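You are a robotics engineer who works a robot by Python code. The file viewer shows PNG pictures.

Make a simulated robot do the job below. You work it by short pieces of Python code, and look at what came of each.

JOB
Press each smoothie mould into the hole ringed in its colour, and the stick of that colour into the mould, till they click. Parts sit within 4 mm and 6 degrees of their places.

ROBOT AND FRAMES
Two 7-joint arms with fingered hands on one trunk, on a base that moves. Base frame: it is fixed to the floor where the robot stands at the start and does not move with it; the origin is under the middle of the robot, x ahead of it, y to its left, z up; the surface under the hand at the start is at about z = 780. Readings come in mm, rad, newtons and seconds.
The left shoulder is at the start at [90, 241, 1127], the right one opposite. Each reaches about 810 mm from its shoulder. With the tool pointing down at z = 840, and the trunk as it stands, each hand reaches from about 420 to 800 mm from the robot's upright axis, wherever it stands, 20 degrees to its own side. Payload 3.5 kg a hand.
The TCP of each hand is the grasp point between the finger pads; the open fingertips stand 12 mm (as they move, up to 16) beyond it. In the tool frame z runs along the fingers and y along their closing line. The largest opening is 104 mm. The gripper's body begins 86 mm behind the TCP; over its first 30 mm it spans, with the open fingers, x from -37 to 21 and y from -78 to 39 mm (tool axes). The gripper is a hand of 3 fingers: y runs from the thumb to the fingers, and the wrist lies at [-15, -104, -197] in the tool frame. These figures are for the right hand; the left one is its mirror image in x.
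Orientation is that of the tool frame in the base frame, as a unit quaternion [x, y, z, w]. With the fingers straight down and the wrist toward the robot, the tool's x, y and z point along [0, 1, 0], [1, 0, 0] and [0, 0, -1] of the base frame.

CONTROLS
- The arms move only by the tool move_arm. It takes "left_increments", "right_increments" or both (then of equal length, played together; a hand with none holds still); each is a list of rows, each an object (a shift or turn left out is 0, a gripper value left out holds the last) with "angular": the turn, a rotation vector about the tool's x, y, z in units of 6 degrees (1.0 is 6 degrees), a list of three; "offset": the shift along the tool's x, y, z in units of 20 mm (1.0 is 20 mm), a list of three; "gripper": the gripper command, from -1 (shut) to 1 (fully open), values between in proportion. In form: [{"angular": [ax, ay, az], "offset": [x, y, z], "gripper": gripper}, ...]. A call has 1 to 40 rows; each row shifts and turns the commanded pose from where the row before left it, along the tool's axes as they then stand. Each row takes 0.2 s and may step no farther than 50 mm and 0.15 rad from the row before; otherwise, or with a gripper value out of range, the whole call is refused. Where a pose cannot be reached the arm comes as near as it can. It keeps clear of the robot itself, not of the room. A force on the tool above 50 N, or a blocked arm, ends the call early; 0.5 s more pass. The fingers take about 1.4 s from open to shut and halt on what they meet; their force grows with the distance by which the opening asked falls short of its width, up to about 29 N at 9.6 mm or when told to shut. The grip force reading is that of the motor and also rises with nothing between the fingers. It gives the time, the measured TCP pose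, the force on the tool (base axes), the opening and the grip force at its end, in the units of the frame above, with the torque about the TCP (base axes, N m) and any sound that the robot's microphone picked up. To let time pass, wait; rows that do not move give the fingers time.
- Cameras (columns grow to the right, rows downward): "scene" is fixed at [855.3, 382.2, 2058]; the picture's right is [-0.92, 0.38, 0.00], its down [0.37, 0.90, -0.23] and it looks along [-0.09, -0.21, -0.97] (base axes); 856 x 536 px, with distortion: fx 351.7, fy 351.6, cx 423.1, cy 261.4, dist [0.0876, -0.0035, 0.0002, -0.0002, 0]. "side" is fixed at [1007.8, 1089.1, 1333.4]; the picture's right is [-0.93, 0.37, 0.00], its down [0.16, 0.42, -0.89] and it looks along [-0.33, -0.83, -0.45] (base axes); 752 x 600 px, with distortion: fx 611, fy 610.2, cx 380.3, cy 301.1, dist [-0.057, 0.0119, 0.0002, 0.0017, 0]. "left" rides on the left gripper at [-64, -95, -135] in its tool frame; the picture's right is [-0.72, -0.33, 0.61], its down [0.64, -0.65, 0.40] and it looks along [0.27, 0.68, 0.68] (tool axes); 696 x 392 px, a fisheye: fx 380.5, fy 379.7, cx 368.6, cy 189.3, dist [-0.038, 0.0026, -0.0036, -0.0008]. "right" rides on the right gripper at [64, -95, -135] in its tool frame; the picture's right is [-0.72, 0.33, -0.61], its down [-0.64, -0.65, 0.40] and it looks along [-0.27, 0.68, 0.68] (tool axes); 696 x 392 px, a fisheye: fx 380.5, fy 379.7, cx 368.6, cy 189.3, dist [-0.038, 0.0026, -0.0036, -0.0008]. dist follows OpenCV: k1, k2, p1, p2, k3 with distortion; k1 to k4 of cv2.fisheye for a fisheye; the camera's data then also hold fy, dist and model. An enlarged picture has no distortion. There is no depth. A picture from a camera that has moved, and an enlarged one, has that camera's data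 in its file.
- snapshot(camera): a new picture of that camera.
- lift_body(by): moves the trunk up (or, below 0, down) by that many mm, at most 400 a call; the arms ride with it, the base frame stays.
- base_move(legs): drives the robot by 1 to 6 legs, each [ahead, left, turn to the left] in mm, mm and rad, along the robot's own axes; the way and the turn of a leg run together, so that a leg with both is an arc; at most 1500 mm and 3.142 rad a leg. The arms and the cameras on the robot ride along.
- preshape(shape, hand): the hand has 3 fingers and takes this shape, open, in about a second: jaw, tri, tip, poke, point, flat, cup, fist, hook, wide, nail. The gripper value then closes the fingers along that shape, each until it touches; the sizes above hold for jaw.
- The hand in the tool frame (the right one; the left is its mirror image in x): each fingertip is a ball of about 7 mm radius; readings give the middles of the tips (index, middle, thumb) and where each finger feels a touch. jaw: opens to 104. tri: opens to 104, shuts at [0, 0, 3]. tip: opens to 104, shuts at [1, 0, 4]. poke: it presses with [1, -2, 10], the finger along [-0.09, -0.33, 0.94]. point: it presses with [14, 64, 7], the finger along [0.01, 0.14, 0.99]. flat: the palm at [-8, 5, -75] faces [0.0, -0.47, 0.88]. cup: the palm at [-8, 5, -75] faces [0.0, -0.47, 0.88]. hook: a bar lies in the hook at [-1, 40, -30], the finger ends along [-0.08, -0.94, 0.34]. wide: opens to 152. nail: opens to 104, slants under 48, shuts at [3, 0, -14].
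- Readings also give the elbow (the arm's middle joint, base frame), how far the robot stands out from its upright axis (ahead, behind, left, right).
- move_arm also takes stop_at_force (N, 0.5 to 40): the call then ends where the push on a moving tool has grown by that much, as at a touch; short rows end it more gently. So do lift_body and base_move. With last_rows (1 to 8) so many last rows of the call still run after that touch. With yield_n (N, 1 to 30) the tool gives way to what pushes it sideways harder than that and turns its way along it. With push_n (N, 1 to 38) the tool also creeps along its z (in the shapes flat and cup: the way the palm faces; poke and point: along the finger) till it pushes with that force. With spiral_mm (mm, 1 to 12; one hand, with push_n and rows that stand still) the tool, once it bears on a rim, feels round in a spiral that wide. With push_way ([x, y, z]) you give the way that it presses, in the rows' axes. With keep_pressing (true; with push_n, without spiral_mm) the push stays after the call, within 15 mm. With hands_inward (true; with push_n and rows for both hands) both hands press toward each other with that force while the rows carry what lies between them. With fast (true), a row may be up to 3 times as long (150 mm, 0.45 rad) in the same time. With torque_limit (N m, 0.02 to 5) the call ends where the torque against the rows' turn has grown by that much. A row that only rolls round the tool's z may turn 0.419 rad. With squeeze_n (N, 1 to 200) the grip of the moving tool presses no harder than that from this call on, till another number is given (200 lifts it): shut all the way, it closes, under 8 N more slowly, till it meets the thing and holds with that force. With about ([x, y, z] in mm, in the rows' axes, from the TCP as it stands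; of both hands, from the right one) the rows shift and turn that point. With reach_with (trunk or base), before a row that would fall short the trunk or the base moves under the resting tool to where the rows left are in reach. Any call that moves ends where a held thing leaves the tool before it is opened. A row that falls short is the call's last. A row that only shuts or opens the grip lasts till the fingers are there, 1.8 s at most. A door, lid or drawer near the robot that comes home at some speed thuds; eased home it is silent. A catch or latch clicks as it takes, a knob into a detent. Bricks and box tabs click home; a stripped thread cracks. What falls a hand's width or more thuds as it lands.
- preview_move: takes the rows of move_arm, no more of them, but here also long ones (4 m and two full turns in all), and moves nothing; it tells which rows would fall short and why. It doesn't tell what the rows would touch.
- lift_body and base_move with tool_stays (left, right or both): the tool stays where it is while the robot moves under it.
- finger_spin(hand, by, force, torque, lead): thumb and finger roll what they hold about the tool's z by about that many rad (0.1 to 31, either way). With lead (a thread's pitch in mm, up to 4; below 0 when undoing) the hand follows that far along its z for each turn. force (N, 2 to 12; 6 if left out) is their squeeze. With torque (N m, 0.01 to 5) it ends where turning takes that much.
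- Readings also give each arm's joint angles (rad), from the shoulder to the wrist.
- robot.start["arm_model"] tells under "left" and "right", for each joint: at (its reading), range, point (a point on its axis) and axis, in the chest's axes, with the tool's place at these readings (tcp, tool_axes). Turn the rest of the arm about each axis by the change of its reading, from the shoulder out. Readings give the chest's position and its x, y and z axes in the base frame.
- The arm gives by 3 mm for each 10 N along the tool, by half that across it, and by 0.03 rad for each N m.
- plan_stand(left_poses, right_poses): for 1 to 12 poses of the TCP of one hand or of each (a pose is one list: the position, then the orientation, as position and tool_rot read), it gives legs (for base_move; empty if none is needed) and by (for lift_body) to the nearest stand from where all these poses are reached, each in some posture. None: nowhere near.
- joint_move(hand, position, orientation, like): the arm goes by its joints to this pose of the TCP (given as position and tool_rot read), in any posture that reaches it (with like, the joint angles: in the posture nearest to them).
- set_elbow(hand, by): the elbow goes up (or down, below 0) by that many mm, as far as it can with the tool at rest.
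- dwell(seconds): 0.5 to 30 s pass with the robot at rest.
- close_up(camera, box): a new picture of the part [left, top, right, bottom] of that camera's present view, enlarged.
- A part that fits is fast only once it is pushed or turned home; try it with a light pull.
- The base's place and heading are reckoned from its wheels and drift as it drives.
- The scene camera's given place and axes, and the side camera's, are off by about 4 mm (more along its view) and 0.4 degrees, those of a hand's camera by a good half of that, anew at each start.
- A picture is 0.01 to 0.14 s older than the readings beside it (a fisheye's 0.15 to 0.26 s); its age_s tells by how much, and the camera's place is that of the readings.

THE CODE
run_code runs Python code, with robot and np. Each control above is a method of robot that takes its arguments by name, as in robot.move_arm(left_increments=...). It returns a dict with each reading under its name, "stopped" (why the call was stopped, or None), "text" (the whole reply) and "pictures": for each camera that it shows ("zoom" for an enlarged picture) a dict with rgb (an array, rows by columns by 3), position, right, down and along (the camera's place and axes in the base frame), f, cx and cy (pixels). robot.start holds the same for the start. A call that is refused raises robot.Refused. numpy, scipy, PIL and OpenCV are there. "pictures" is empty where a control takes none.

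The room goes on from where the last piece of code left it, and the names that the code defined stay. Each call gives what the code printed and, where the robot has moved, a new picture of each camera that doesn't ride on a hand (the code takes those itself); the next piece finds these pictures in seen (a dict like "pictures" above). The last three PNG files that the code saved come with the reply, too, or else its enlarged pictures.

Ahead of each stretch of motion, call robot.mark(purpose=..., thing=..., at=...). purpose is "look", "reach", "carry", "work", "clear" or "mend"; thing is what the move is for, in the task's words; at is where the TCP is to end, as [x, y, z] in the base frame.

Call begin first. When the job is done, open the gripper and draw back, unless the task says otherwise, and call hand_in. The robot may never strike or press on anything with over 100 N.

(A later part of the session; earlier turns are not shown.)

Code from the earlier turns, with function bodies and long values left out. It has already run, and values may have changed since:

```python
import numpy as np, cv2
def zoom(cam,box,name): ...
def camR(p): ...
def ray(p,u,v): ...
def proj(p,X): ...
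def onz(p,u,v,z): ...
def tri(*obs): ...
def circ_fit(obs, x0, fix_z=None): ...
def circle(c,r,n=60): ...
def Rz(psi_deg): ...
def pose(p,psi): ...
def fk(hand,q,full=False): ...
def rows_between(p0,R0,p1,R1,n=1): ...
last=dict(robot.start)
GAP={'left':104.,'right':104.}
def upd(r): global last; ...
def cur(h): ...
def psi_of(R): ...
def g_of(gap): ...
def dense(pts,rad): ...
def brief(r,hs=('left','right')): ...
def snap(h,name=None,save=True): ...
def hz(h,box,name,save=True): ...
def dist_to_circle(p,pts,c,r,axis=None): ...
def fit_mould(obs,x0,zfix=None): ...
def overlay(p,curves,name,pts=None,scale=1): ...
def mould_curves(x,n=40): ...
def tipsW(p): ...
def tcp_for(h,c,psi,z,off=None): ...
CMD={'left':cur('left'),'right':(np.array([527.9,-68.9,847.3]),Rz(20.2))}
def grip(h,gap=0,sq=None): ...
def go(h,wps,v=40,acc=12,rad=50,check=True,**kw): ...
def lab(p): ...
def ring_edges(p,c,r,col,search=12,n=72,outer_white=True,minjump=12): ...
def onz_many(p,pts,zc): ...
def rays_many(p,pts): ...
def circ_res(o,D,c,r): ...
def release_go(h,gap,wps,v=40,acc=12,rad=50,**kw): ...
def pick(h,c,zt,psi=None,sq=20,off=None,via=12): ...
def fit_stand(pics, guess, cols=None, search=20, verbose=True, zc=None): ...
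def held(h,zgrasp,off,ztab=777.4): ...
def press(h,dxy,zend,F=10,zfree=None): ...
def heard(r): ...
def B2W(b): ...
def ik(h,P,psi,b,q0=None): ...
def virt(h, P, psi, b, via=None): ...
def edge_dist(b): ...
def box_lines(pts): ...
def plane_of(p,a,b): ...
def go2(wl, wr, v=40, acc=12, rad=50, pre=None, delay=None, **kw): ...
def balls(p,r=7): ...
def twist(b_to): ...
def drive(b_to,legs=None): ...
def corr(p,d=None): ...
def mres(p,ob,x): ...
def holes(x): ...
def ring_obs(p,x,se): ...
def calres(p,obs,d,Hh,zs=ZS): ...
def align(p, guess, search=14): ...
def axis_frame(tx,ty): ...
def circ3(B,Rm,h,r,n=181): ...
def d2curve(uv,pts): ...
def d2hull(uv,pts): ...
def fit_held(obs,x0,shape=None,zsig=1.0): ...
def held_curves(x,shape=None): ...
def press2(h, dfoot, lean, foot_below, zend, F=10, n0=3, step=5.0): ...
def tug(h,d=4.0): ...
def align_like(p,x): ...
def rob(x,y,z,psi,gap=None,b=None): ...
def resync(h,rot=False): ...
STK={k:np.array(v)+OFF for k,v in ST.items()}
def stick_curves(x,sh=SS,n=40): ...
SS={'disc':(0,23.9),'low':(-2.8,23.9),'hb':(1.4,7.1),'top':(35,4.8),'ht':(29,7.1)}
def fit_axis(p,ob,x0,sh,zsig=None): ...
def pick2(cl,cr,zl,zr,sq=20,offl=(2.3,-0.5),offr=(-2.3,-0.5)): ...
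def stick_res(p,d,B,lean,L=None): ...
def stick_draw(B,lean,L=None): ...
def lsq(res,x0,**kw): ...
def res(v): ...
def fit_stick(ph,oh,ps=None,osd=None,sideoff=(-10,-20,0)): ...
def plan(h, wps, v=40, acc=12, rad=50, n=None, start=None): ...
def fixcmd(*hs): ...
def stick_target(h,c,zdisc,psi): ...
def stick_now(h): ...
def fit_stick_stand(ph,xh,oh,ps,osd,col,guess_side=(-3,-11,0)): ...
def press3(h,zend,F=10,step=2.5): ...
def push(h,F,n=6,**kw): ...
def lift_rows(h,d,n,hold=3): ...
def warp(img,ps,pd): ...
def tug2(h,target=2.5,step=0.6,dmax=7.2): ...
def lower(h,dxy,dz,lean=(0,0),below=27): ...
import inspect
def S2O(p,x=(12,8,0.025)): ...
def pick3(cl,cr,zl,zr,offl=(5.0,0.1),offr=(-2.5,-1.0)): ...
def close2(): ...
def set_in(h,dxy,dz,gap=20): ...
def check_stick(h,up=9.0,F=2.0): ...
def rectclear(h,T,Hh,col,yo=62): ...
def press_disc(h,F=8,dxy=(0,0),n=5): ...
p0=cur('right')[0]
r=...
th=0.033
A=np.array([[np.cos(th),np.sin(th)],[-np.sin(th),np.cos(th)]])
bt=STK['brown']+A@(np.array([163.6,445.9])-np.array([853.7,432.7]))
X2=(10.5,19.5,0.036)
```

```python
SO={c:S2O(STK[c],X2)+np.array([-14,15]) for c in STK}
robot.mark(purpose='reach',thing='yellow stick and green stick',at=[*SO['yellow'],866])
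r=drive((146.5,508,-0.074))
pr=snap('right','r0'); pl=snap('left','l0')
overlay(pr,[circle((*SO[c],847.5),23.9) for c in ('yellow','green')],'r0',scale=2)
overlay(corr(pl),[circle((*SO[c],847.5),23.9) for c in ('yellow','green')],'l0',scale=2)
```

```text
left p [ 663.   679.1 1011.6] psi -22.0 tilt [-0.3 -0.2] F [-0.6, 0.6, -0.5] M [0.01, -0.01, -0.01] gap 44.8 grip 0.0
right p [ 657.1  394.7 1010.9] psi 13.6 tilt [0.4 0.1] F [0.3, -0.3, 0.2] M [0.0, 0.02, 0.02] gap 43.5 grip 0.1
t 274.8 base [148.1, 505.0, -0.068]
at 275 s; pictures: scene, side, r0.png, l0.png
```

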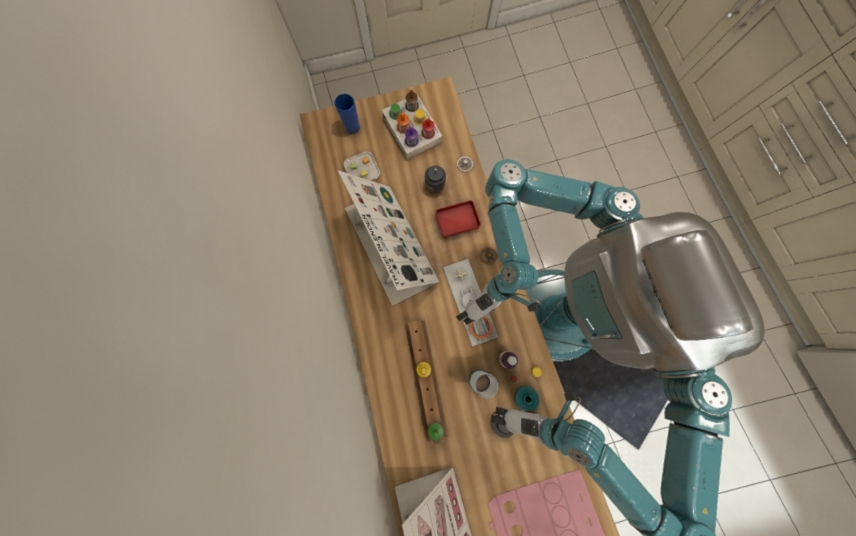

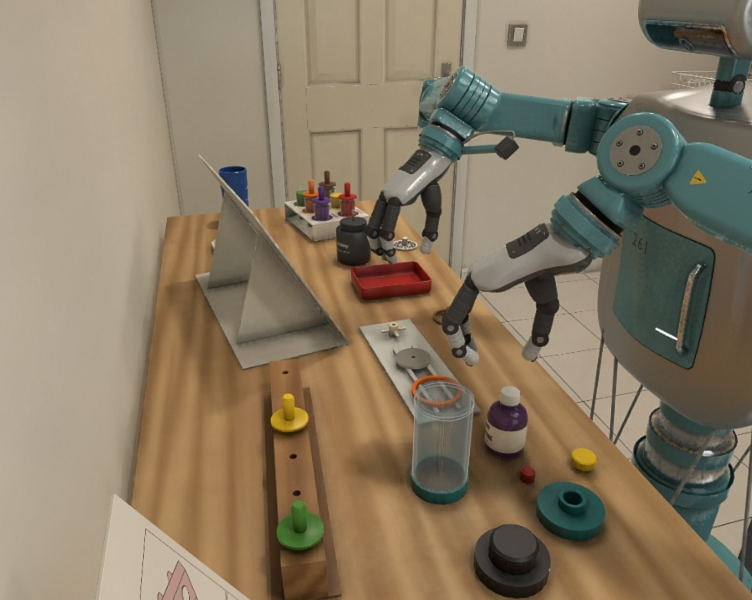

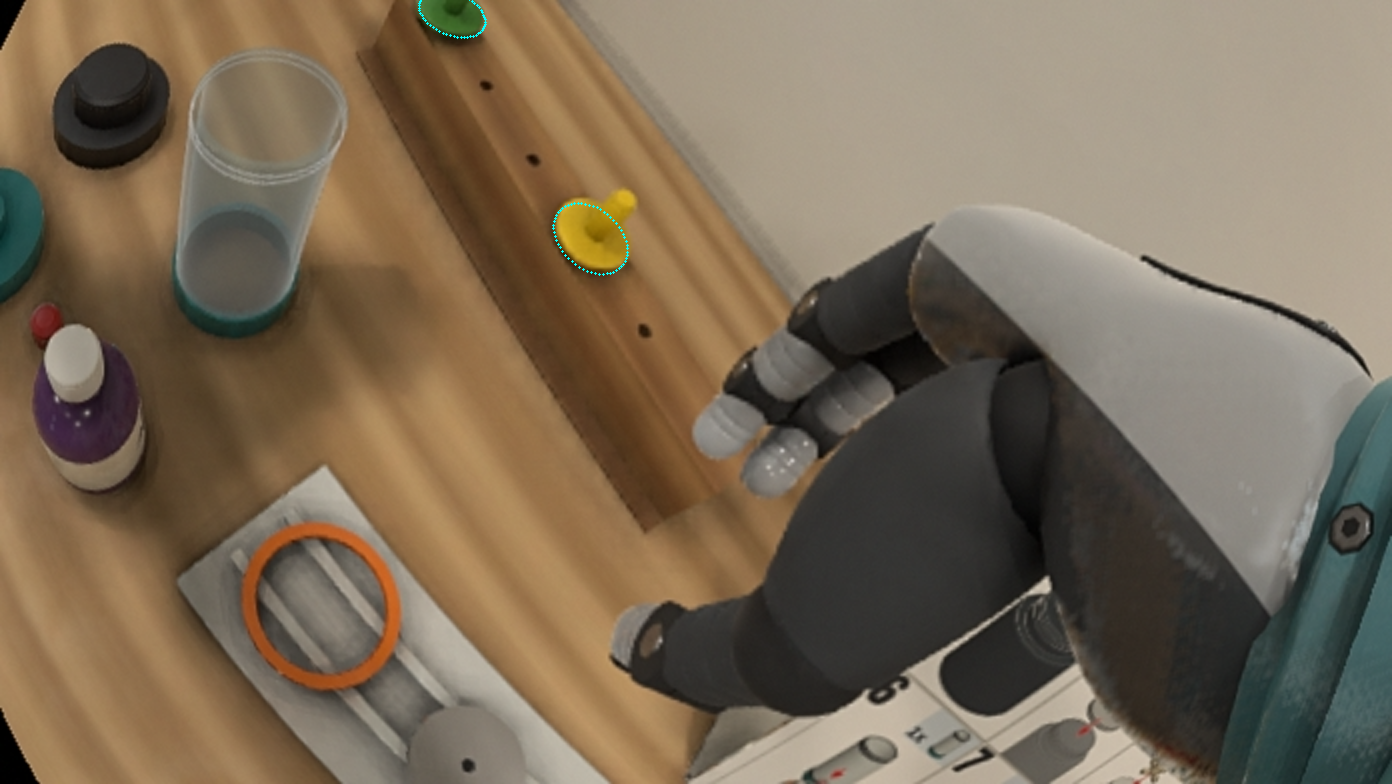

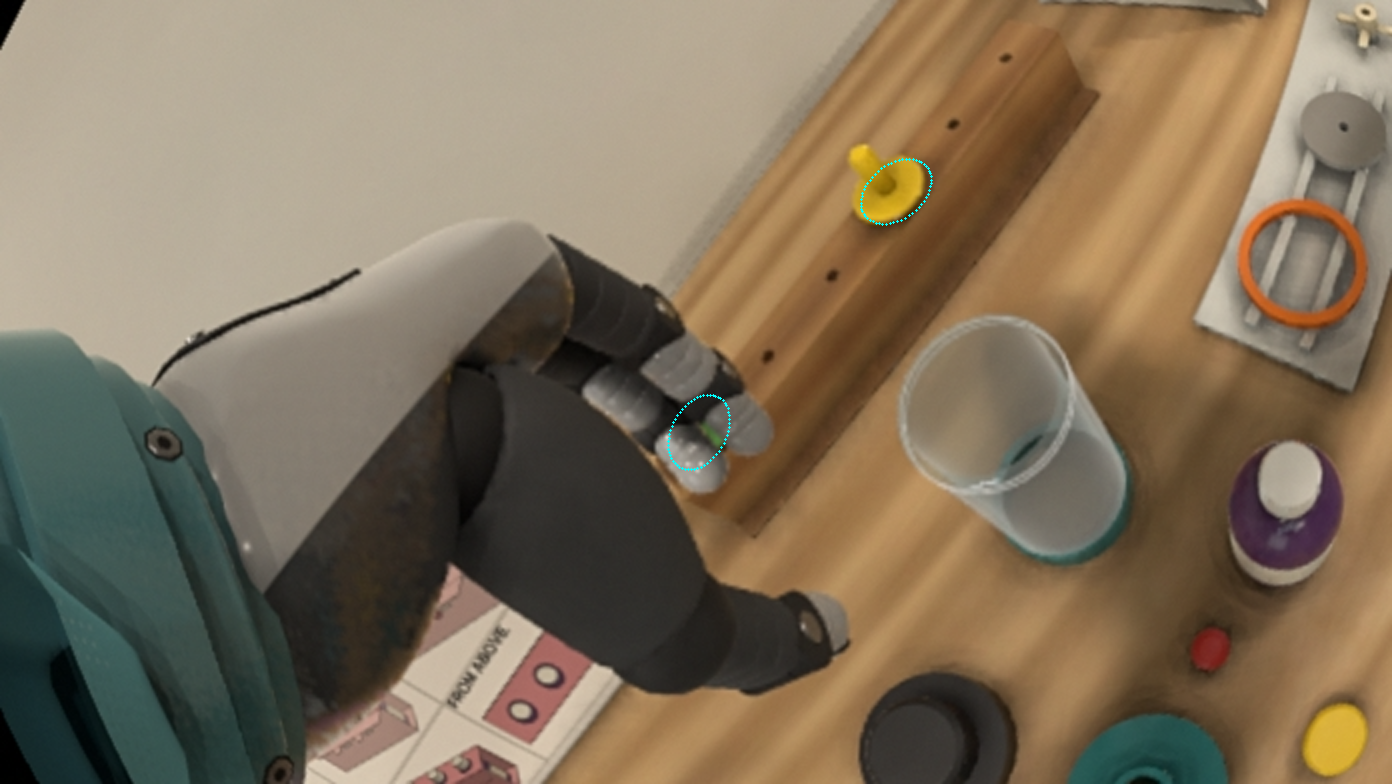

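```python
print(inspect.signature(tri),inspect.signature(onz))
z1=zoom('scene',[380,410,520,536],'s1'); z2=zoom('side',[60,440,360,600],'s2')
sc=seen['scene']; sd=seen['side']
print(onz(sc,452,469,780),onz(sc,396,486,780),onz(sc,435,432,847))
```

```text
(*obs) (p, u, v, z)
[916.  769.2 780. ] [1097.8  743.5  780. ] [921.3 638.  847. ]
at 275 s; pictures: s1.png, s2.png
```

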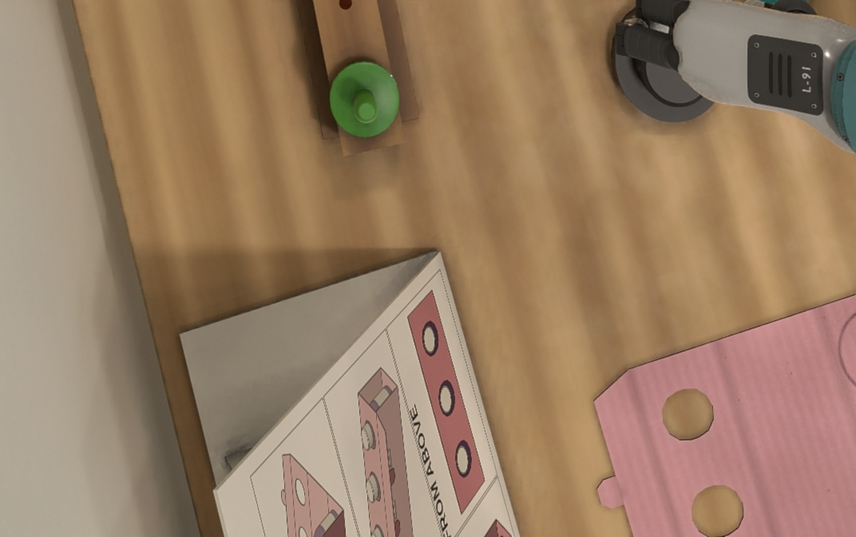

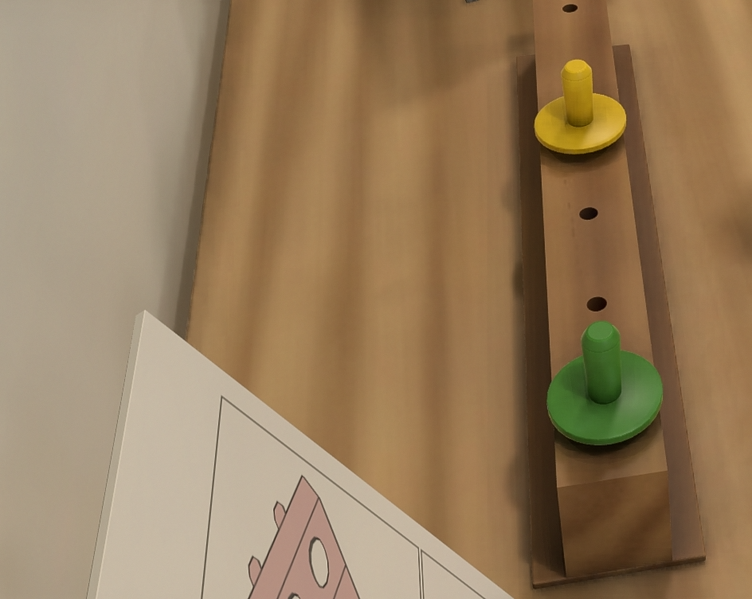

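```python
cY=SO['yellow']+np.array([1.5,1.5]); cG=SO['green']+np.array([1,1.5])
gr=tcp_for('right',cY,12,912,(-2.5,-1)); gl=tcp_for('left',cG,-22,912,(2.3,-0.5)); print(gr,gl)
robot.mark(purpose='reach',thing='yellow stick and green stick',at=list(gr[:3]))
r=go2([(gl[0]-60,gl[1],1000,-22,44),(gl[0],gl[1],955,-22,44),(*gl,44)],[(gr[0]-60,gr[1]-35,1000,12,44),(gr[0],gr[1],955,12,44),(*gr,44)],v=42,acc=12,rad=30); fixcmd('left','right')
pr=hz('right',[245,200,385,340],'r1'); pl=corr(hz('left',[350,200,490,340],'l1'))
```

```text
(854.0035710226057, 512.5082451013456, 912, 12) (881.2594105251677, 691.0838821135484, 912, -22)
left p [881.4 690.4 913.4] psi -22.0 tilt [-0.3 -0.2] F [0.9, -0.2, 0.2] M [0.02, -0.06, 0.01] gap 44.8 grip 0.1
right p [855.5 514.8 913.8] psi 12.2 tilt [0.4 0.1] F [-0.4, 0.7, 0.1] M [-0.04, 0.01, -0.01] gap 43.7 grip 0.1
  > left joints allow a turn about the tool's z of: [0.524, -1.396]
  > right joints allow a turn about the tool's z of: [0.349, -0.349]
t 277.3 base [148.1, 505.3, -0.068]
at 277 s; pictures: scene, side, r1.png, l1.png
```

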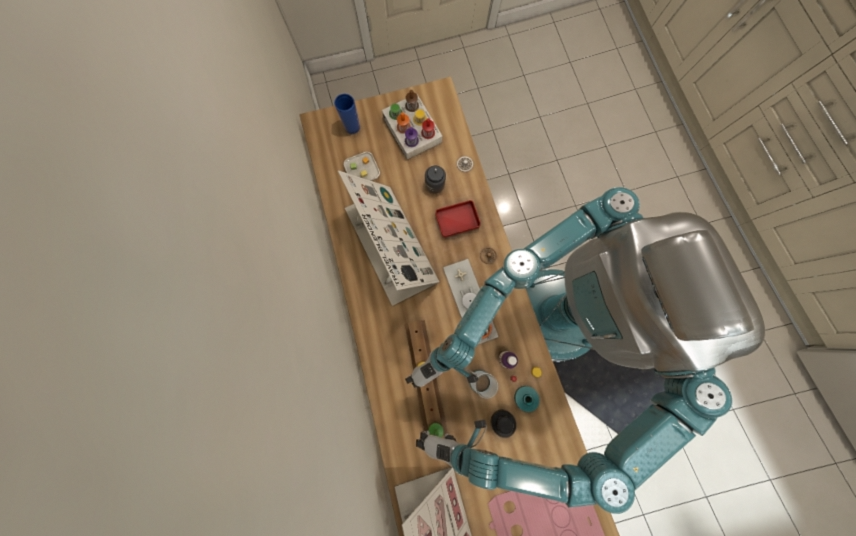

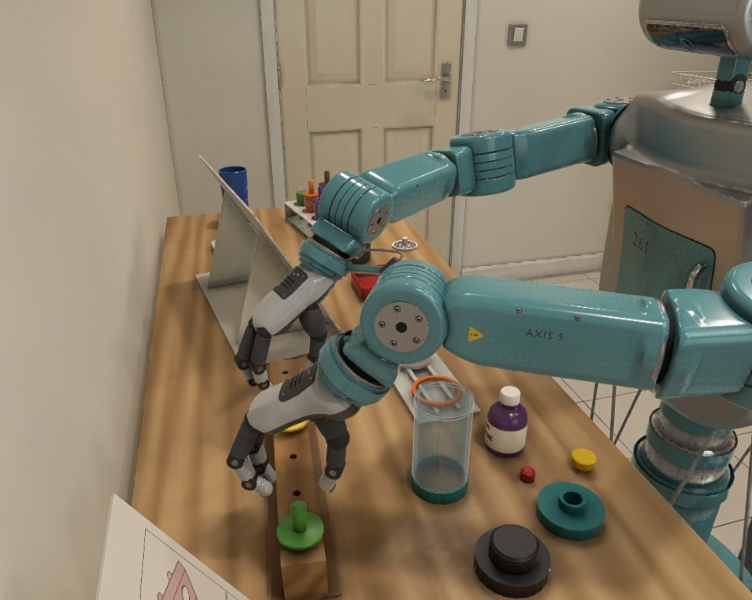

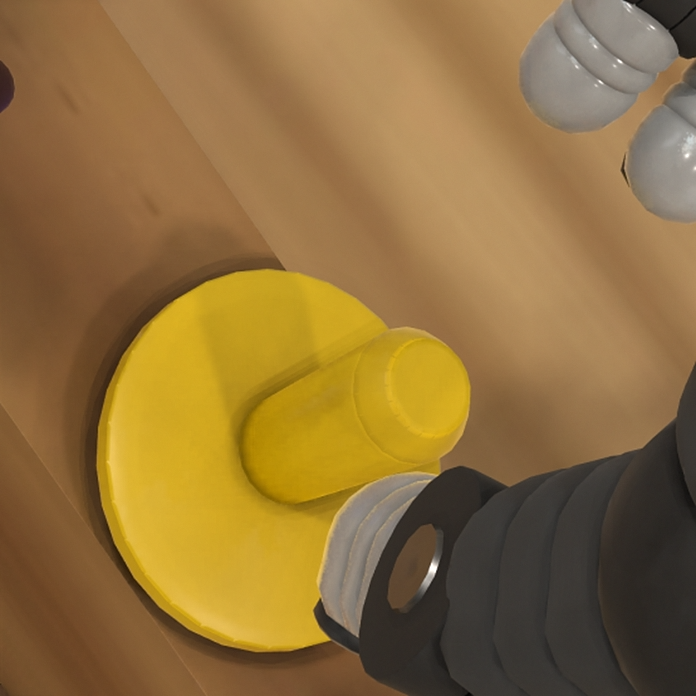

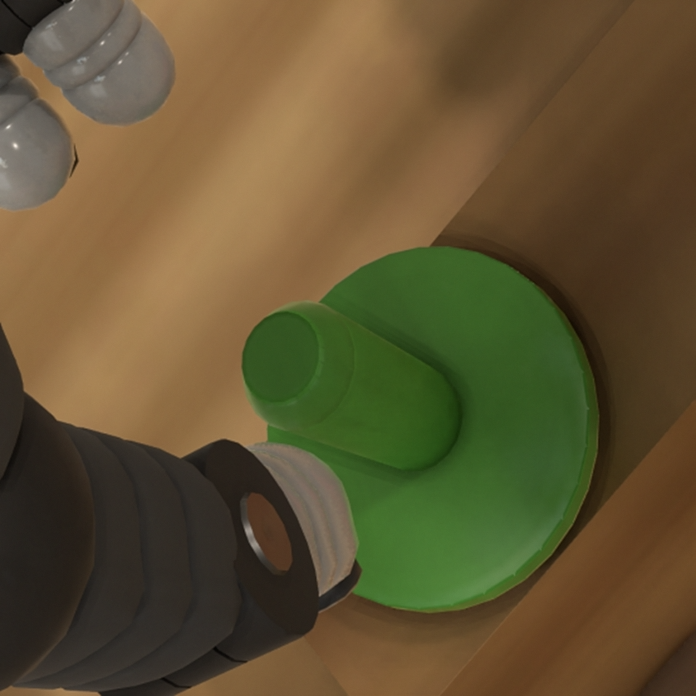

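```python
obY={'disc':[(265,268),(325,281),(375,314),(205,282),(325,638),(160,313)],'low':[(97,460),(110,385),(112,535),(160,610),(220,645),(270,652)],'hb':[(243,450),(260,490),(290,502),(250,418)],'top':[(425,338),(467,388),(425,438),(388,385)]}
obG={'disc':[(440,246),(380,258),(330,290),(500,261),(365,598),(400,609)],'low':[(599,420),(587,355),(582,505),(525,580),(450,611)],'hb':[(460,415),(445,455),(412,470),(450,381)],'top':[(283,311),(243,358),(285,401),(320,352)]}
xy,e=fit_axis(pr,obY,(*cY,847),SS,zsig=0.4); print(xy,e)
xg,e=fit_axis(pl,obG,(*cG,847),SS,zsig=0.4); print(xg,e)
overlay(pr,stick_curves(xy),'o1'); overlay(pl,stick_curves(xg),'o2')
for h,x_ in (('right',xy),('left',xg)):
    p,R=cur(h); print(h,'axis in tool (vertical)',Rz(psi_of(R)).T@(x_-p))
```

```text
[855.  511.2 847.4] [ 1.6  0.9  0.6  0.6 -3.   0.7 -0.1 -0.7  0.1  2.9  2.1  0.9 -4.5 -2.6 -2.7 -4.4  7.   2.5 10.3  6.3  0.9]
[883.5 695.3 848.4] [ 0.5  0.3  0.8  0.2  1.   2.1  0.5  0.7  0.5  1.3  0.8 -2.7 -2.  -1.7 -1.2  6.2  3.8  5.2  5.4  3.5]
right axis in tool (vertical) [-3.4 -1.3 66.4]
left axis in tool (vertical) [ 5.4  0.2 65. ]
at 277 s; pictures: o1.png, o2.png
```

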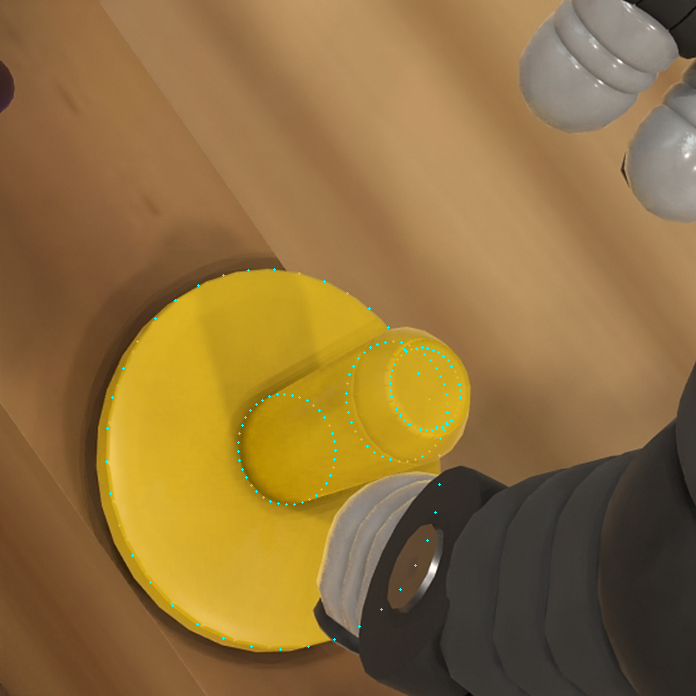

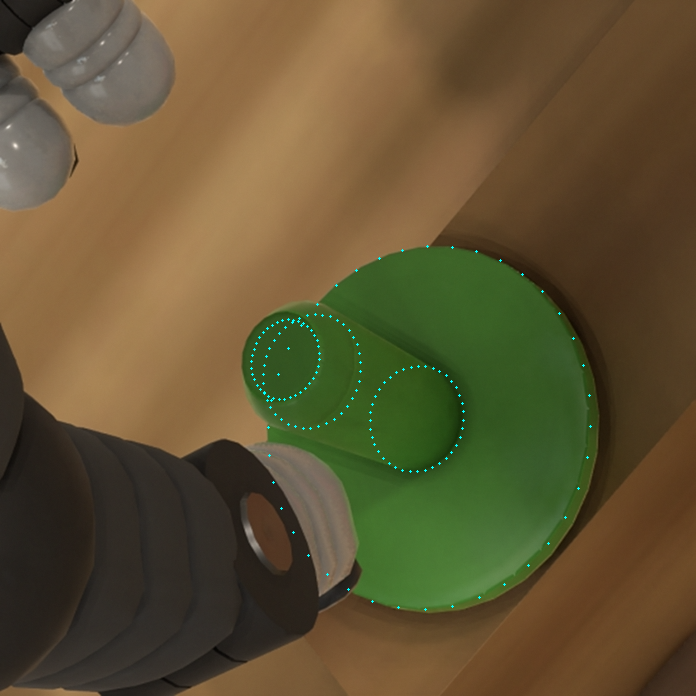

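```python
r=pick3(xg[:2],xy[:2],866.5,867,offl=(4.3,0.3),offr=(-2.5,-0.8))
pr=hz('right',[240,190,420,360],'r1'); pl=corr(hz('left',[317,190,497,360],'l1'))
```

```text
left (881.6587658655274, 691.4292228031929, 866.5, np.float64(-22.016398766836577))
right (855.2526335233661, 513.7982690318107, 867, np.float64(12.179070210671618))
left p [883.  690.8 864.3] psi -22.0 tilt [-0.3 -0.3] F [0.1, -0.6, -0.5] M [-0.01, 0.05, -0.01] gap 27.6 grip 0.1
right p [852.3 512.5 865.9] psi 12.0 tilt [-0.   0.3] F [-0.1, -0.3, -0.1] M [-0.01, -0.03, 0.01] gap 29.4 grip 0.1
  > left joints allow a turn about the tool's z of: [0.524, -1.396]
  > right joints allow a turn about the tool's z of: [0.175, -0.175]
t 279.0 base [148.1, 505.3, -0.068]
err in tool {'left': array([-0.1,  1.5,  2.2]), 'right': array([-0.6, -3.2,  1.1])}
NOT CLOSING
at 279 s; pictures: scene, side, r1.png, l1.png
```

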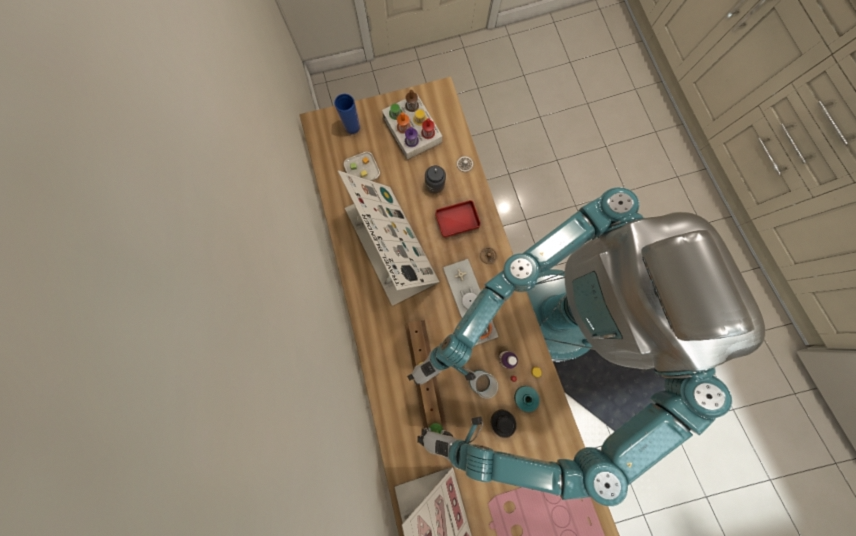

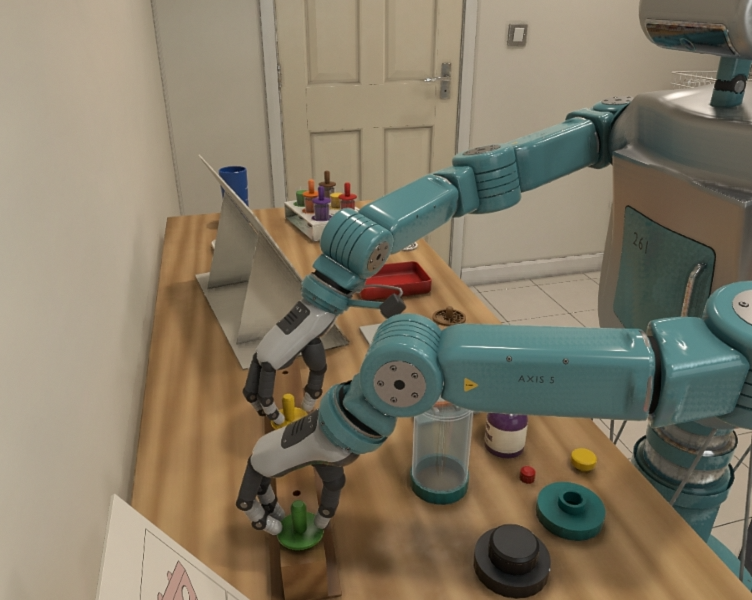

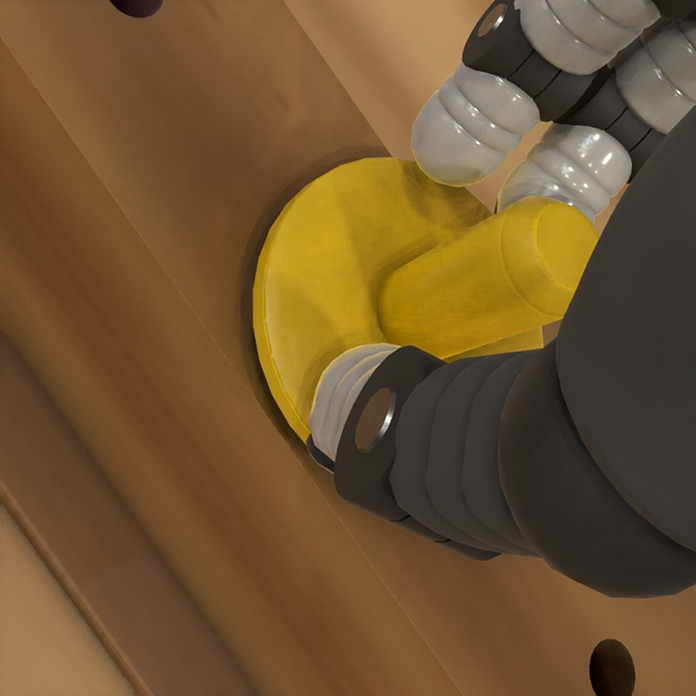

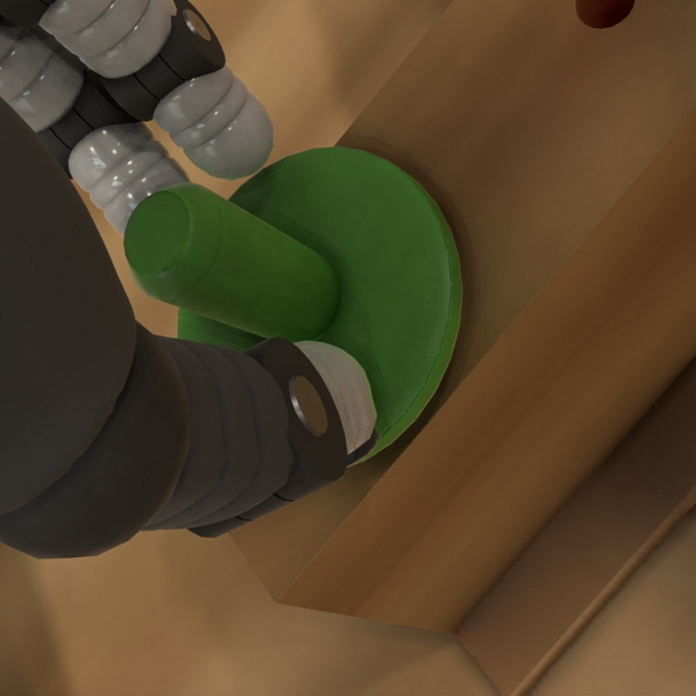

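```python
obY={'disc':[(375,157),(330,169),(290,200),(415,161),(488,207),(542,338)],'low':[(253,300),(258,360),(280,408),(303,437)],'hb':[(379,310),(386,338),(392,275)]}
obG={'disc':[(335,147),(290,156),(245,185),(385,160),(178,325)],'low':[(463,295),(455,245),(447,365),(410,428),(365,459)],'hb':[(340,300),(330,330),(330,265)]}
xy2,e=fit_axis(pr,obY,xy,SS,zsig=0.3); print(xy2,e)
xg2,e=fit_axis(pl,obG,xg,SS,zsig=0.3); print(xg2,e)
for h,x_ in (('right',xy2),('left',xg2)):
    p,R=cur(h); print(h,'axis in tool (vertical)',Rz(psi_of(R)).T@(x_-p))
```

```text
[855.  510.8 848.2] [-0.1  0.9  4.   0.4  1.   1.2  0.6  3.2  1.4 -0.7 -3.3 -0.9 -4.6  2.9]
[881.9 693.9 847.9] [ 0.4 -0.4 -2.   0.1 -1.3  1.2 -0.1 -1.2  0.6 -2.6 -0.8  0.9 -1.6 -1.5]
right axis in tool (vertical) [-2.2  2.3 17.7]
left axis in tool (vertical) [ 2.4 -2.1 16.4]
at 279 s; pictures: none, as the robot has not moved
```

```python
dr=np.array([0.2,2.8,-0.8]); dl=np.array([-1.5,-2.2,-2.0])
r=upd(robot.move_arm(left_increments=[{'offset':list(dl/20),'gripper':g_of(24)},{'gripper':g_of(7)}],right_increments=[{'offset':list(dr/20),'gripper':g_of(24)},{'gripper':g_of(7)}],squeeze_n=10)); GAP['left']=GAP['right']=7
for h,d_ in (('left',dl),('right',dr)): CMD[h]=(cur(h)[0],CMD[h][1])
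brief(r); print(last['left_fingertips'],last['right_fingertips'])
pr=hz('right',[240,190,420,360],'r1'); pl=corr(hz('left',[317,190,497,360],'l1'))
```

```text
left p [879.2 690.2 866.8] psi -22.0 tilt [-0.2 -0.3] F [0.3, -1.1, 0.1] M [0.0, -0.02, 0.01] gap 10.1 grip 7.9
right p [855.4 514.4 867.6] psi 12.0 tilt [0.  0.4] F [0.4, 0.5, 0.3] M [-0.02, -0.02, -0.04] gap 10.2 grip 6.9
  > left_touch: [[-2.0, 7.5, 3.1], [8.3, 7.0, 3.6], [0.8, -6.4, 2.5]]
  > right_touch: [[-1.2, 5.2, 2.1], [-10.2, 8.1, 4.2], [-3.8, -5.9, 2.6]]
  > left joints allow a turn about the tool's z of: [0.524, -1.396]
  > right joints allow a turn about the tool's z of: [0.175, -0.175]
t 280.9 base [148.1, 505.3, -0.068]
[[-5.6, 10.2, 4.3], [11.0, 12.1, 4.0], [0.6, -11.5, 2.2]] [[4.8, 7.3, 2.8], [-10.8, 11.8, 4.5], [1.1, -10.6, 2.2]]
at 281 s; pictures: scene, side, r1.png, l1.png
```

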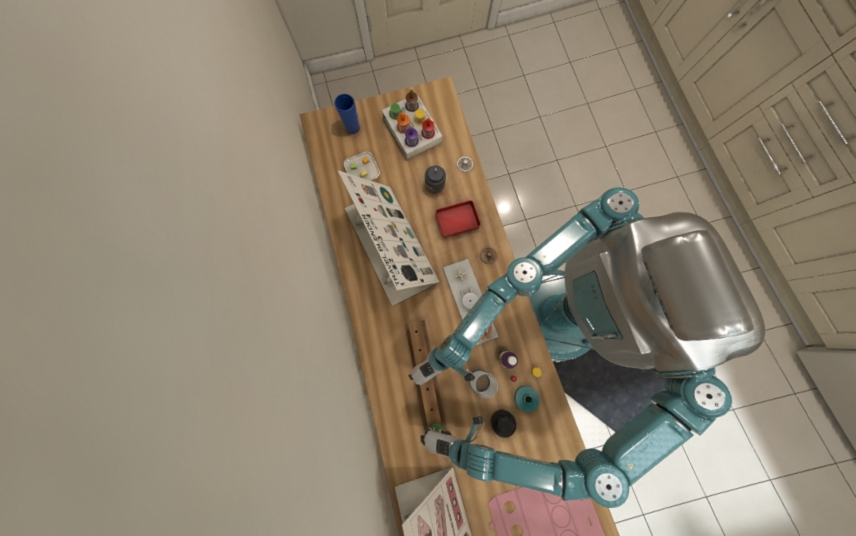

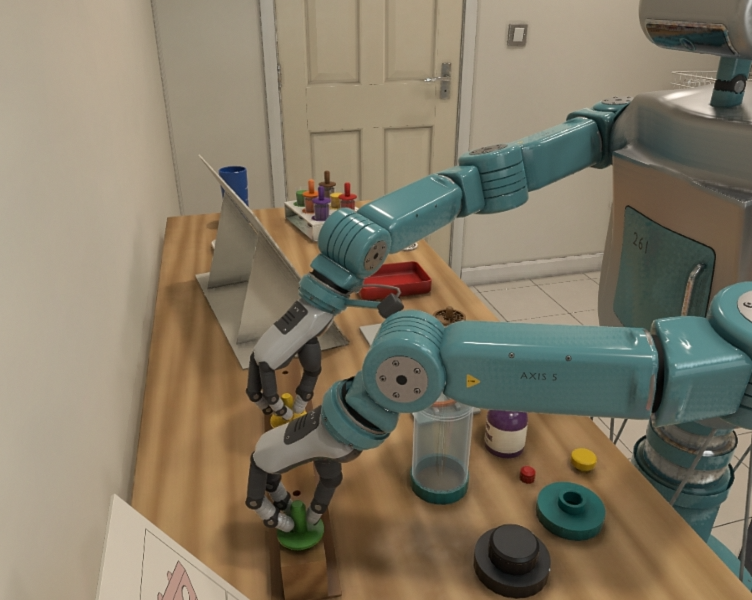

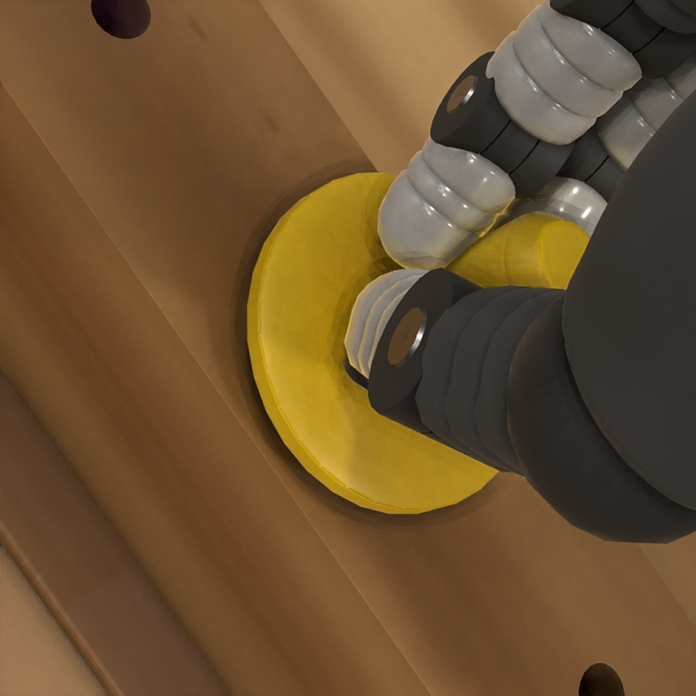

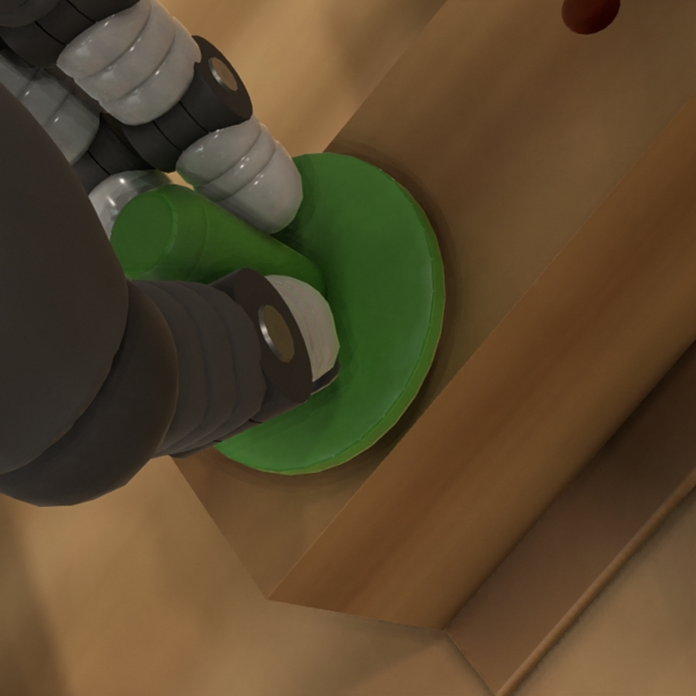

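```python
robot.mark(purpose='mend',thing='yellow stick',at=[856,511.5,867.5])
r=upd(robot.move_arm(right_increments=[{'gripper':g_of(17)},{'offset':[-3.1/20,0,0]},{'offset':[0,0,0]},{'gripper':g_of(7)}],squeeze_n=10)); GAP['right']=7
CMD['right']=(cur('right')[0],CMD['right'][1])
brief(r); print(last['left_fingertips'],last['right_fingertips'])
pr=hz('right',[240,190,420,360],'r1')
```

```text
left p [879.2 690.2 866.7] psi -22.0 tilt [-0.2 -0.3] F [-0.2, 0.4, -0.6] M [0.01, 0.01, -0.01] gap 10.1 grip 8.5
right p [856.3 510.4 867.7] psi 12.0 tilt [-0.   0.3] F [0.7, -0.8, -0.1] M [-0.02, -0.01, -0.05] gap 10.1 grip 10.0
  > left_mean force: [0.13, -0.18, 0.19]
  > left_touch: [[-1.8, 6.3, 3.9], [8.0, 7.4, 2.7], [0.7, -6.6, 1.9]]
  > right_mean force: [0.17, -0.19, -0.05]
  > right_touch: [[3.5, 6.7, 3.0], [-7.5, 7.9, 2.5], [-0.5, -4.5, 1.7]]
  > right joints allow a turn about the tool's z of: [0.175, -0.175]
t 283.5 base [148.1, 505.3, -0.068]
[[-6.1, 10.4, 2.9], [10.9, 10.5, 4.5], [-0.8, -11.4, 2.2]] [[5.6, 10.7, 3.4], [-12.0, 12.1, 3.6], [1.1, -10.6, 2.2]]
at 283 s; pictures: scene, side, r1.png
```

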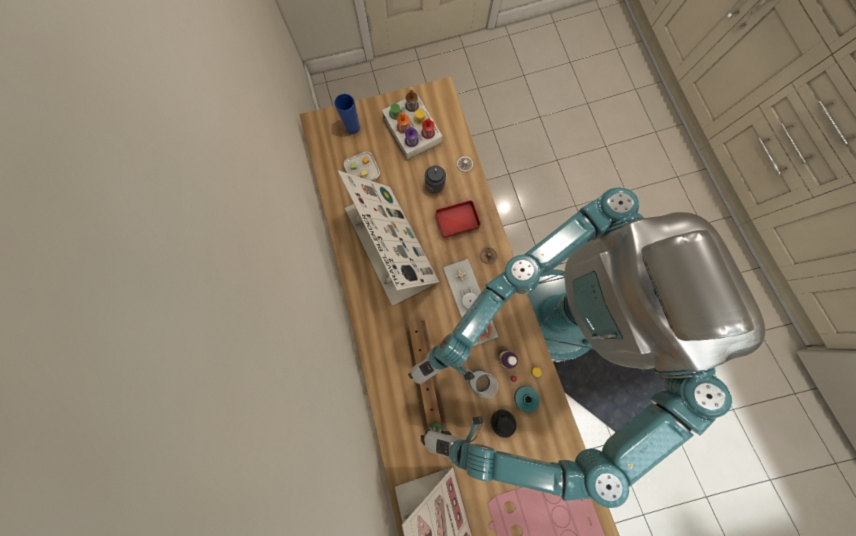

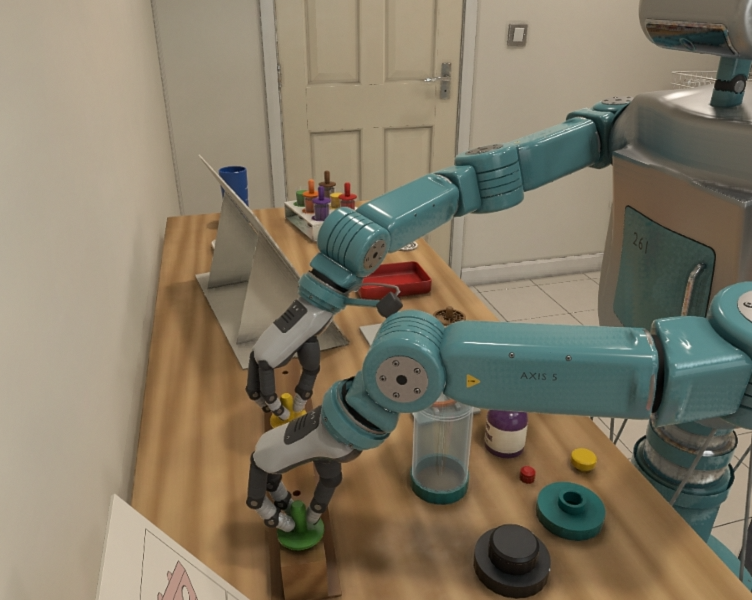

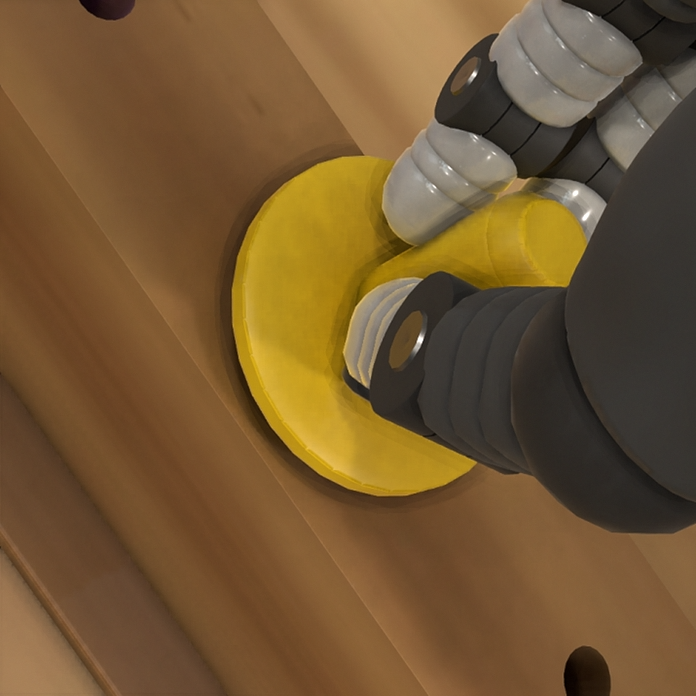

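```python
TL=rob(500,210,1025,-18); TR=rob(500,-190,1025,18); print(TL,TR)
robot.mark(purpose='carry',thing='yellow stick and green stick',at=list(TR[:3]))
pl_,pr_=CMD['left'][0],CMD['right'][0]
r=go2([(pl_[0],pl_[1],1005,psi_of(CMD['left'][1])),(pl_[0]-70,pl_[1],1025,-22),TL],[(pr_[0],pr_[1],1005,psi_of(CMD['right'][1])),(pr_[0]-70,pr_[1]-45,1025,12),TR],v=38,acc=9,rad=40); fixcmd('left','right')
print(last['left_fingertips'],last['right_fingertips'])
pr=hz('right',[240,190,420,360],'r1'); pl=corr(hz('left',[317,190,497,360],'l1'))
```

```text
(np.float64(661.2134428007847), np.float64(680.8408636674831), np.float64(1025.0), np.float64(-21.8961130068896), None) (np.float64(634.0344000882063), np.float64(281.76530736613825), np.float64(1025.0), np.float64(14.103886993110402), None)
left p [ 662.2  681.2 1026.3] psi -22.0 tilt [-0.  -0.2] F [0.1, -0.4, 0.0] M [-0.02, 0.0, 0.01] gap 8.9 grip 6.9
right p [ 632.9  282.2 1024.5] psi 13.8 tilt [-0.2  0.1] F [-0.4, -0.2, -0.4] M [0.03, 0.01, 0.01] gap 8.6 grip 7.5
  > left_touch: [[-2.4, 7.1, 2.6], [7.7, 7.0, 3.9], [1.1, -5.5, 1.7]]
  > right_touch: [[1.8, 5.5, 3.1], [-6.7, 8.0, 4.0], [-1.0, -5.4, 2.2]]
  > left joints allow a turn about the tool's z of: [3.316, -2.618]
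  > right joints allow a turn about the tool's z of: [2.618, -3.491]
t 287.4 base [148.1, 505.3, -0.068]
[[-6.5, 9.6, 3.2], [10.7, 11.5, 3.3], [0.5, -10.8, 3.1]] [[5.6, 10.7, 3.4], [-10.9, 10.9, 4.0], [-0.3, -11.2, 2.0]]
at 287 s; pictures: scene, side, r1.png, l1.png
```

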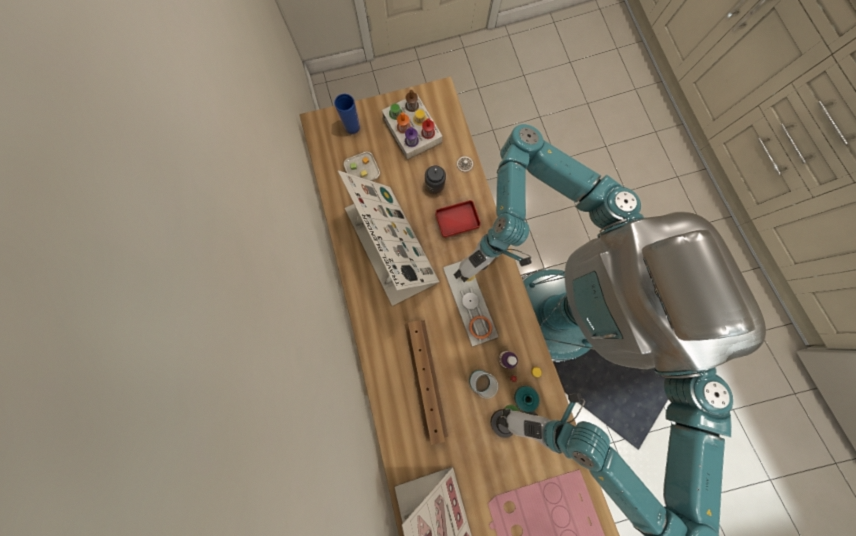

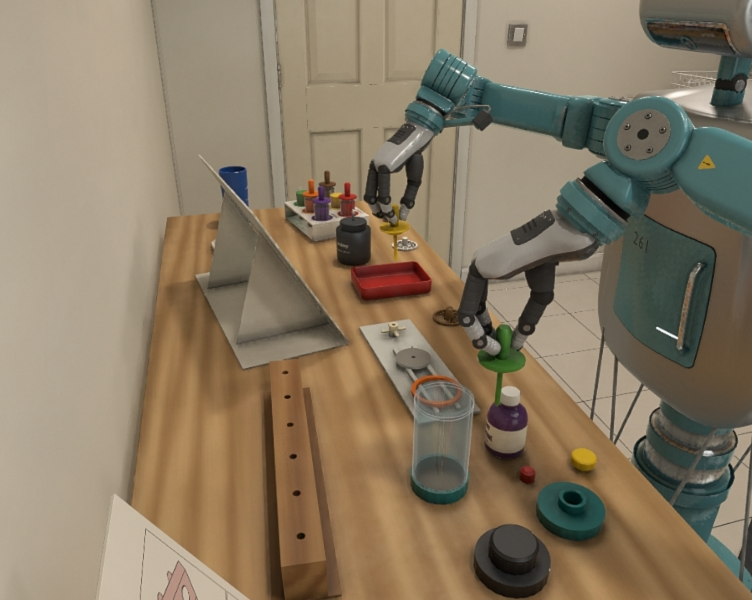

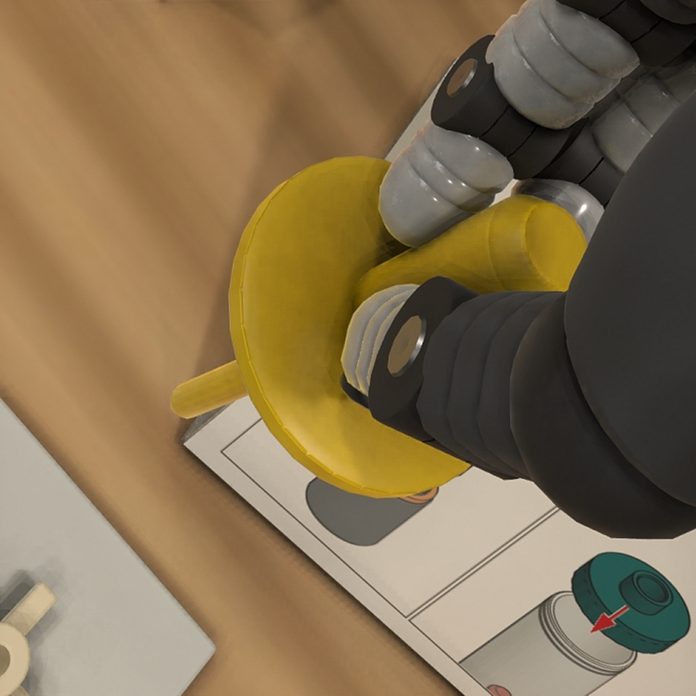

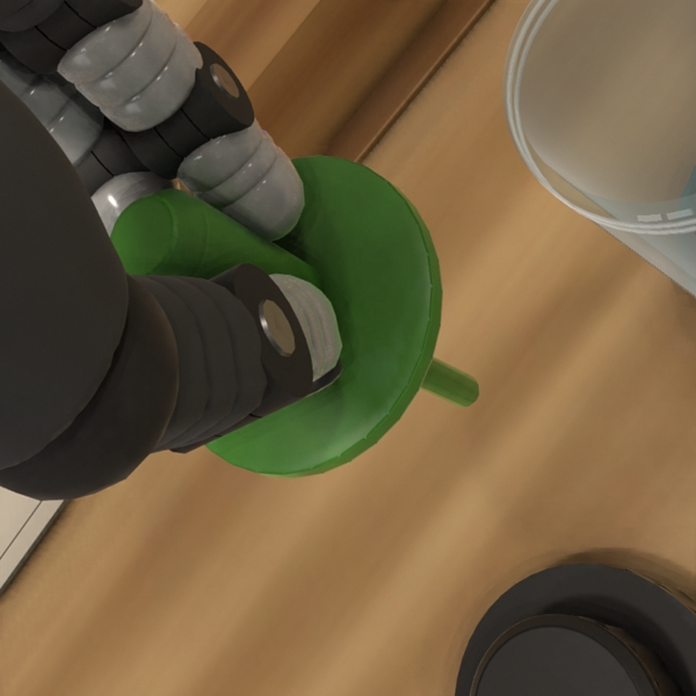

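```python
robot.mark(purpose='carry',thing='yellow stick and green stick',at=[549,-383,910])
r=drive((50,-358,-0.058))
print(last['left_fingertips'],last['right_fingertips'])
pr=hz('right',[240,190,420,360],'r1'); pl=corr(hz('left',[317,190,497,360],'l1'))
sr=hz('right',[30,20,270,270],'sr',save=False); sl=corr(hz('left',[480,20,680,250],'sl',save=False))
xr_,Hr=fit_stand([sr],(9,31,0.047),search=25); xl_,Hl=fit_stand([sl],(11,29,0.047),search=25)
print(Hr['yellow'],Hr['green'],Hl['yellow'],Hl['green'])
ss=zoom('side',[300,105,390,190],'s1')
```

```text
left p [ 562.9 -205.9 1025.5] psi -20.8 tilt [-0.2 -0.1] F [-0.4, 0.3, 0.0] M [0.01, 0.01, 0.02] gap 8.8 grip 6.2
right p [ 541.4 -605.4 1024.9] psi 15.0 tilt [-0.3 -0.2] F [0.9, -0.3, -0.7] M [0.0, -0.03, 0.0] gap 8.8 grip 3.2
  > left_touch: [[-1.9, 7.4, 2.8], [7.9, 6.9, 3.4], [1.7, -6.6, 1.9]]
  > right_touch: [[1.0, 6.1, 3.4], [-7.1, 6.8, 3.9], [-0.4, -5.6, 3.0]]
t 292.2 base [50.8, -391.8, -0.05]
[[-6.5, 9.6, 3.2], [10.6, 12.4, 4.0], [0.5, -10.8, 3.1]] [[5.2, 10.1, 3.7], [-10.9, 10.9, 4.0], [-0.4, -12.0, 3.4]]
stand fit [19.562, 21.488, 0.051, 824.783] {'brown': 39, 'yellow': 54, 'red': 45, 'orange': 52, 'purple': 45, 'green': 42} med res 0.05
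stand fit [23.063, 18.613, 0.049, 824.306] {'brown': 32, 'yellow': 42, 'red': 45, 'orange': 43, 'purple': 49, 'green': 38} med res 0.09
[ 559.  -392.2] [ 641.6 -446.3] [ 562.5 -395.1] [ 645.  -449.3]
at 292 s; pictures: scene, side, r1.png, l1.png, s1.png
```

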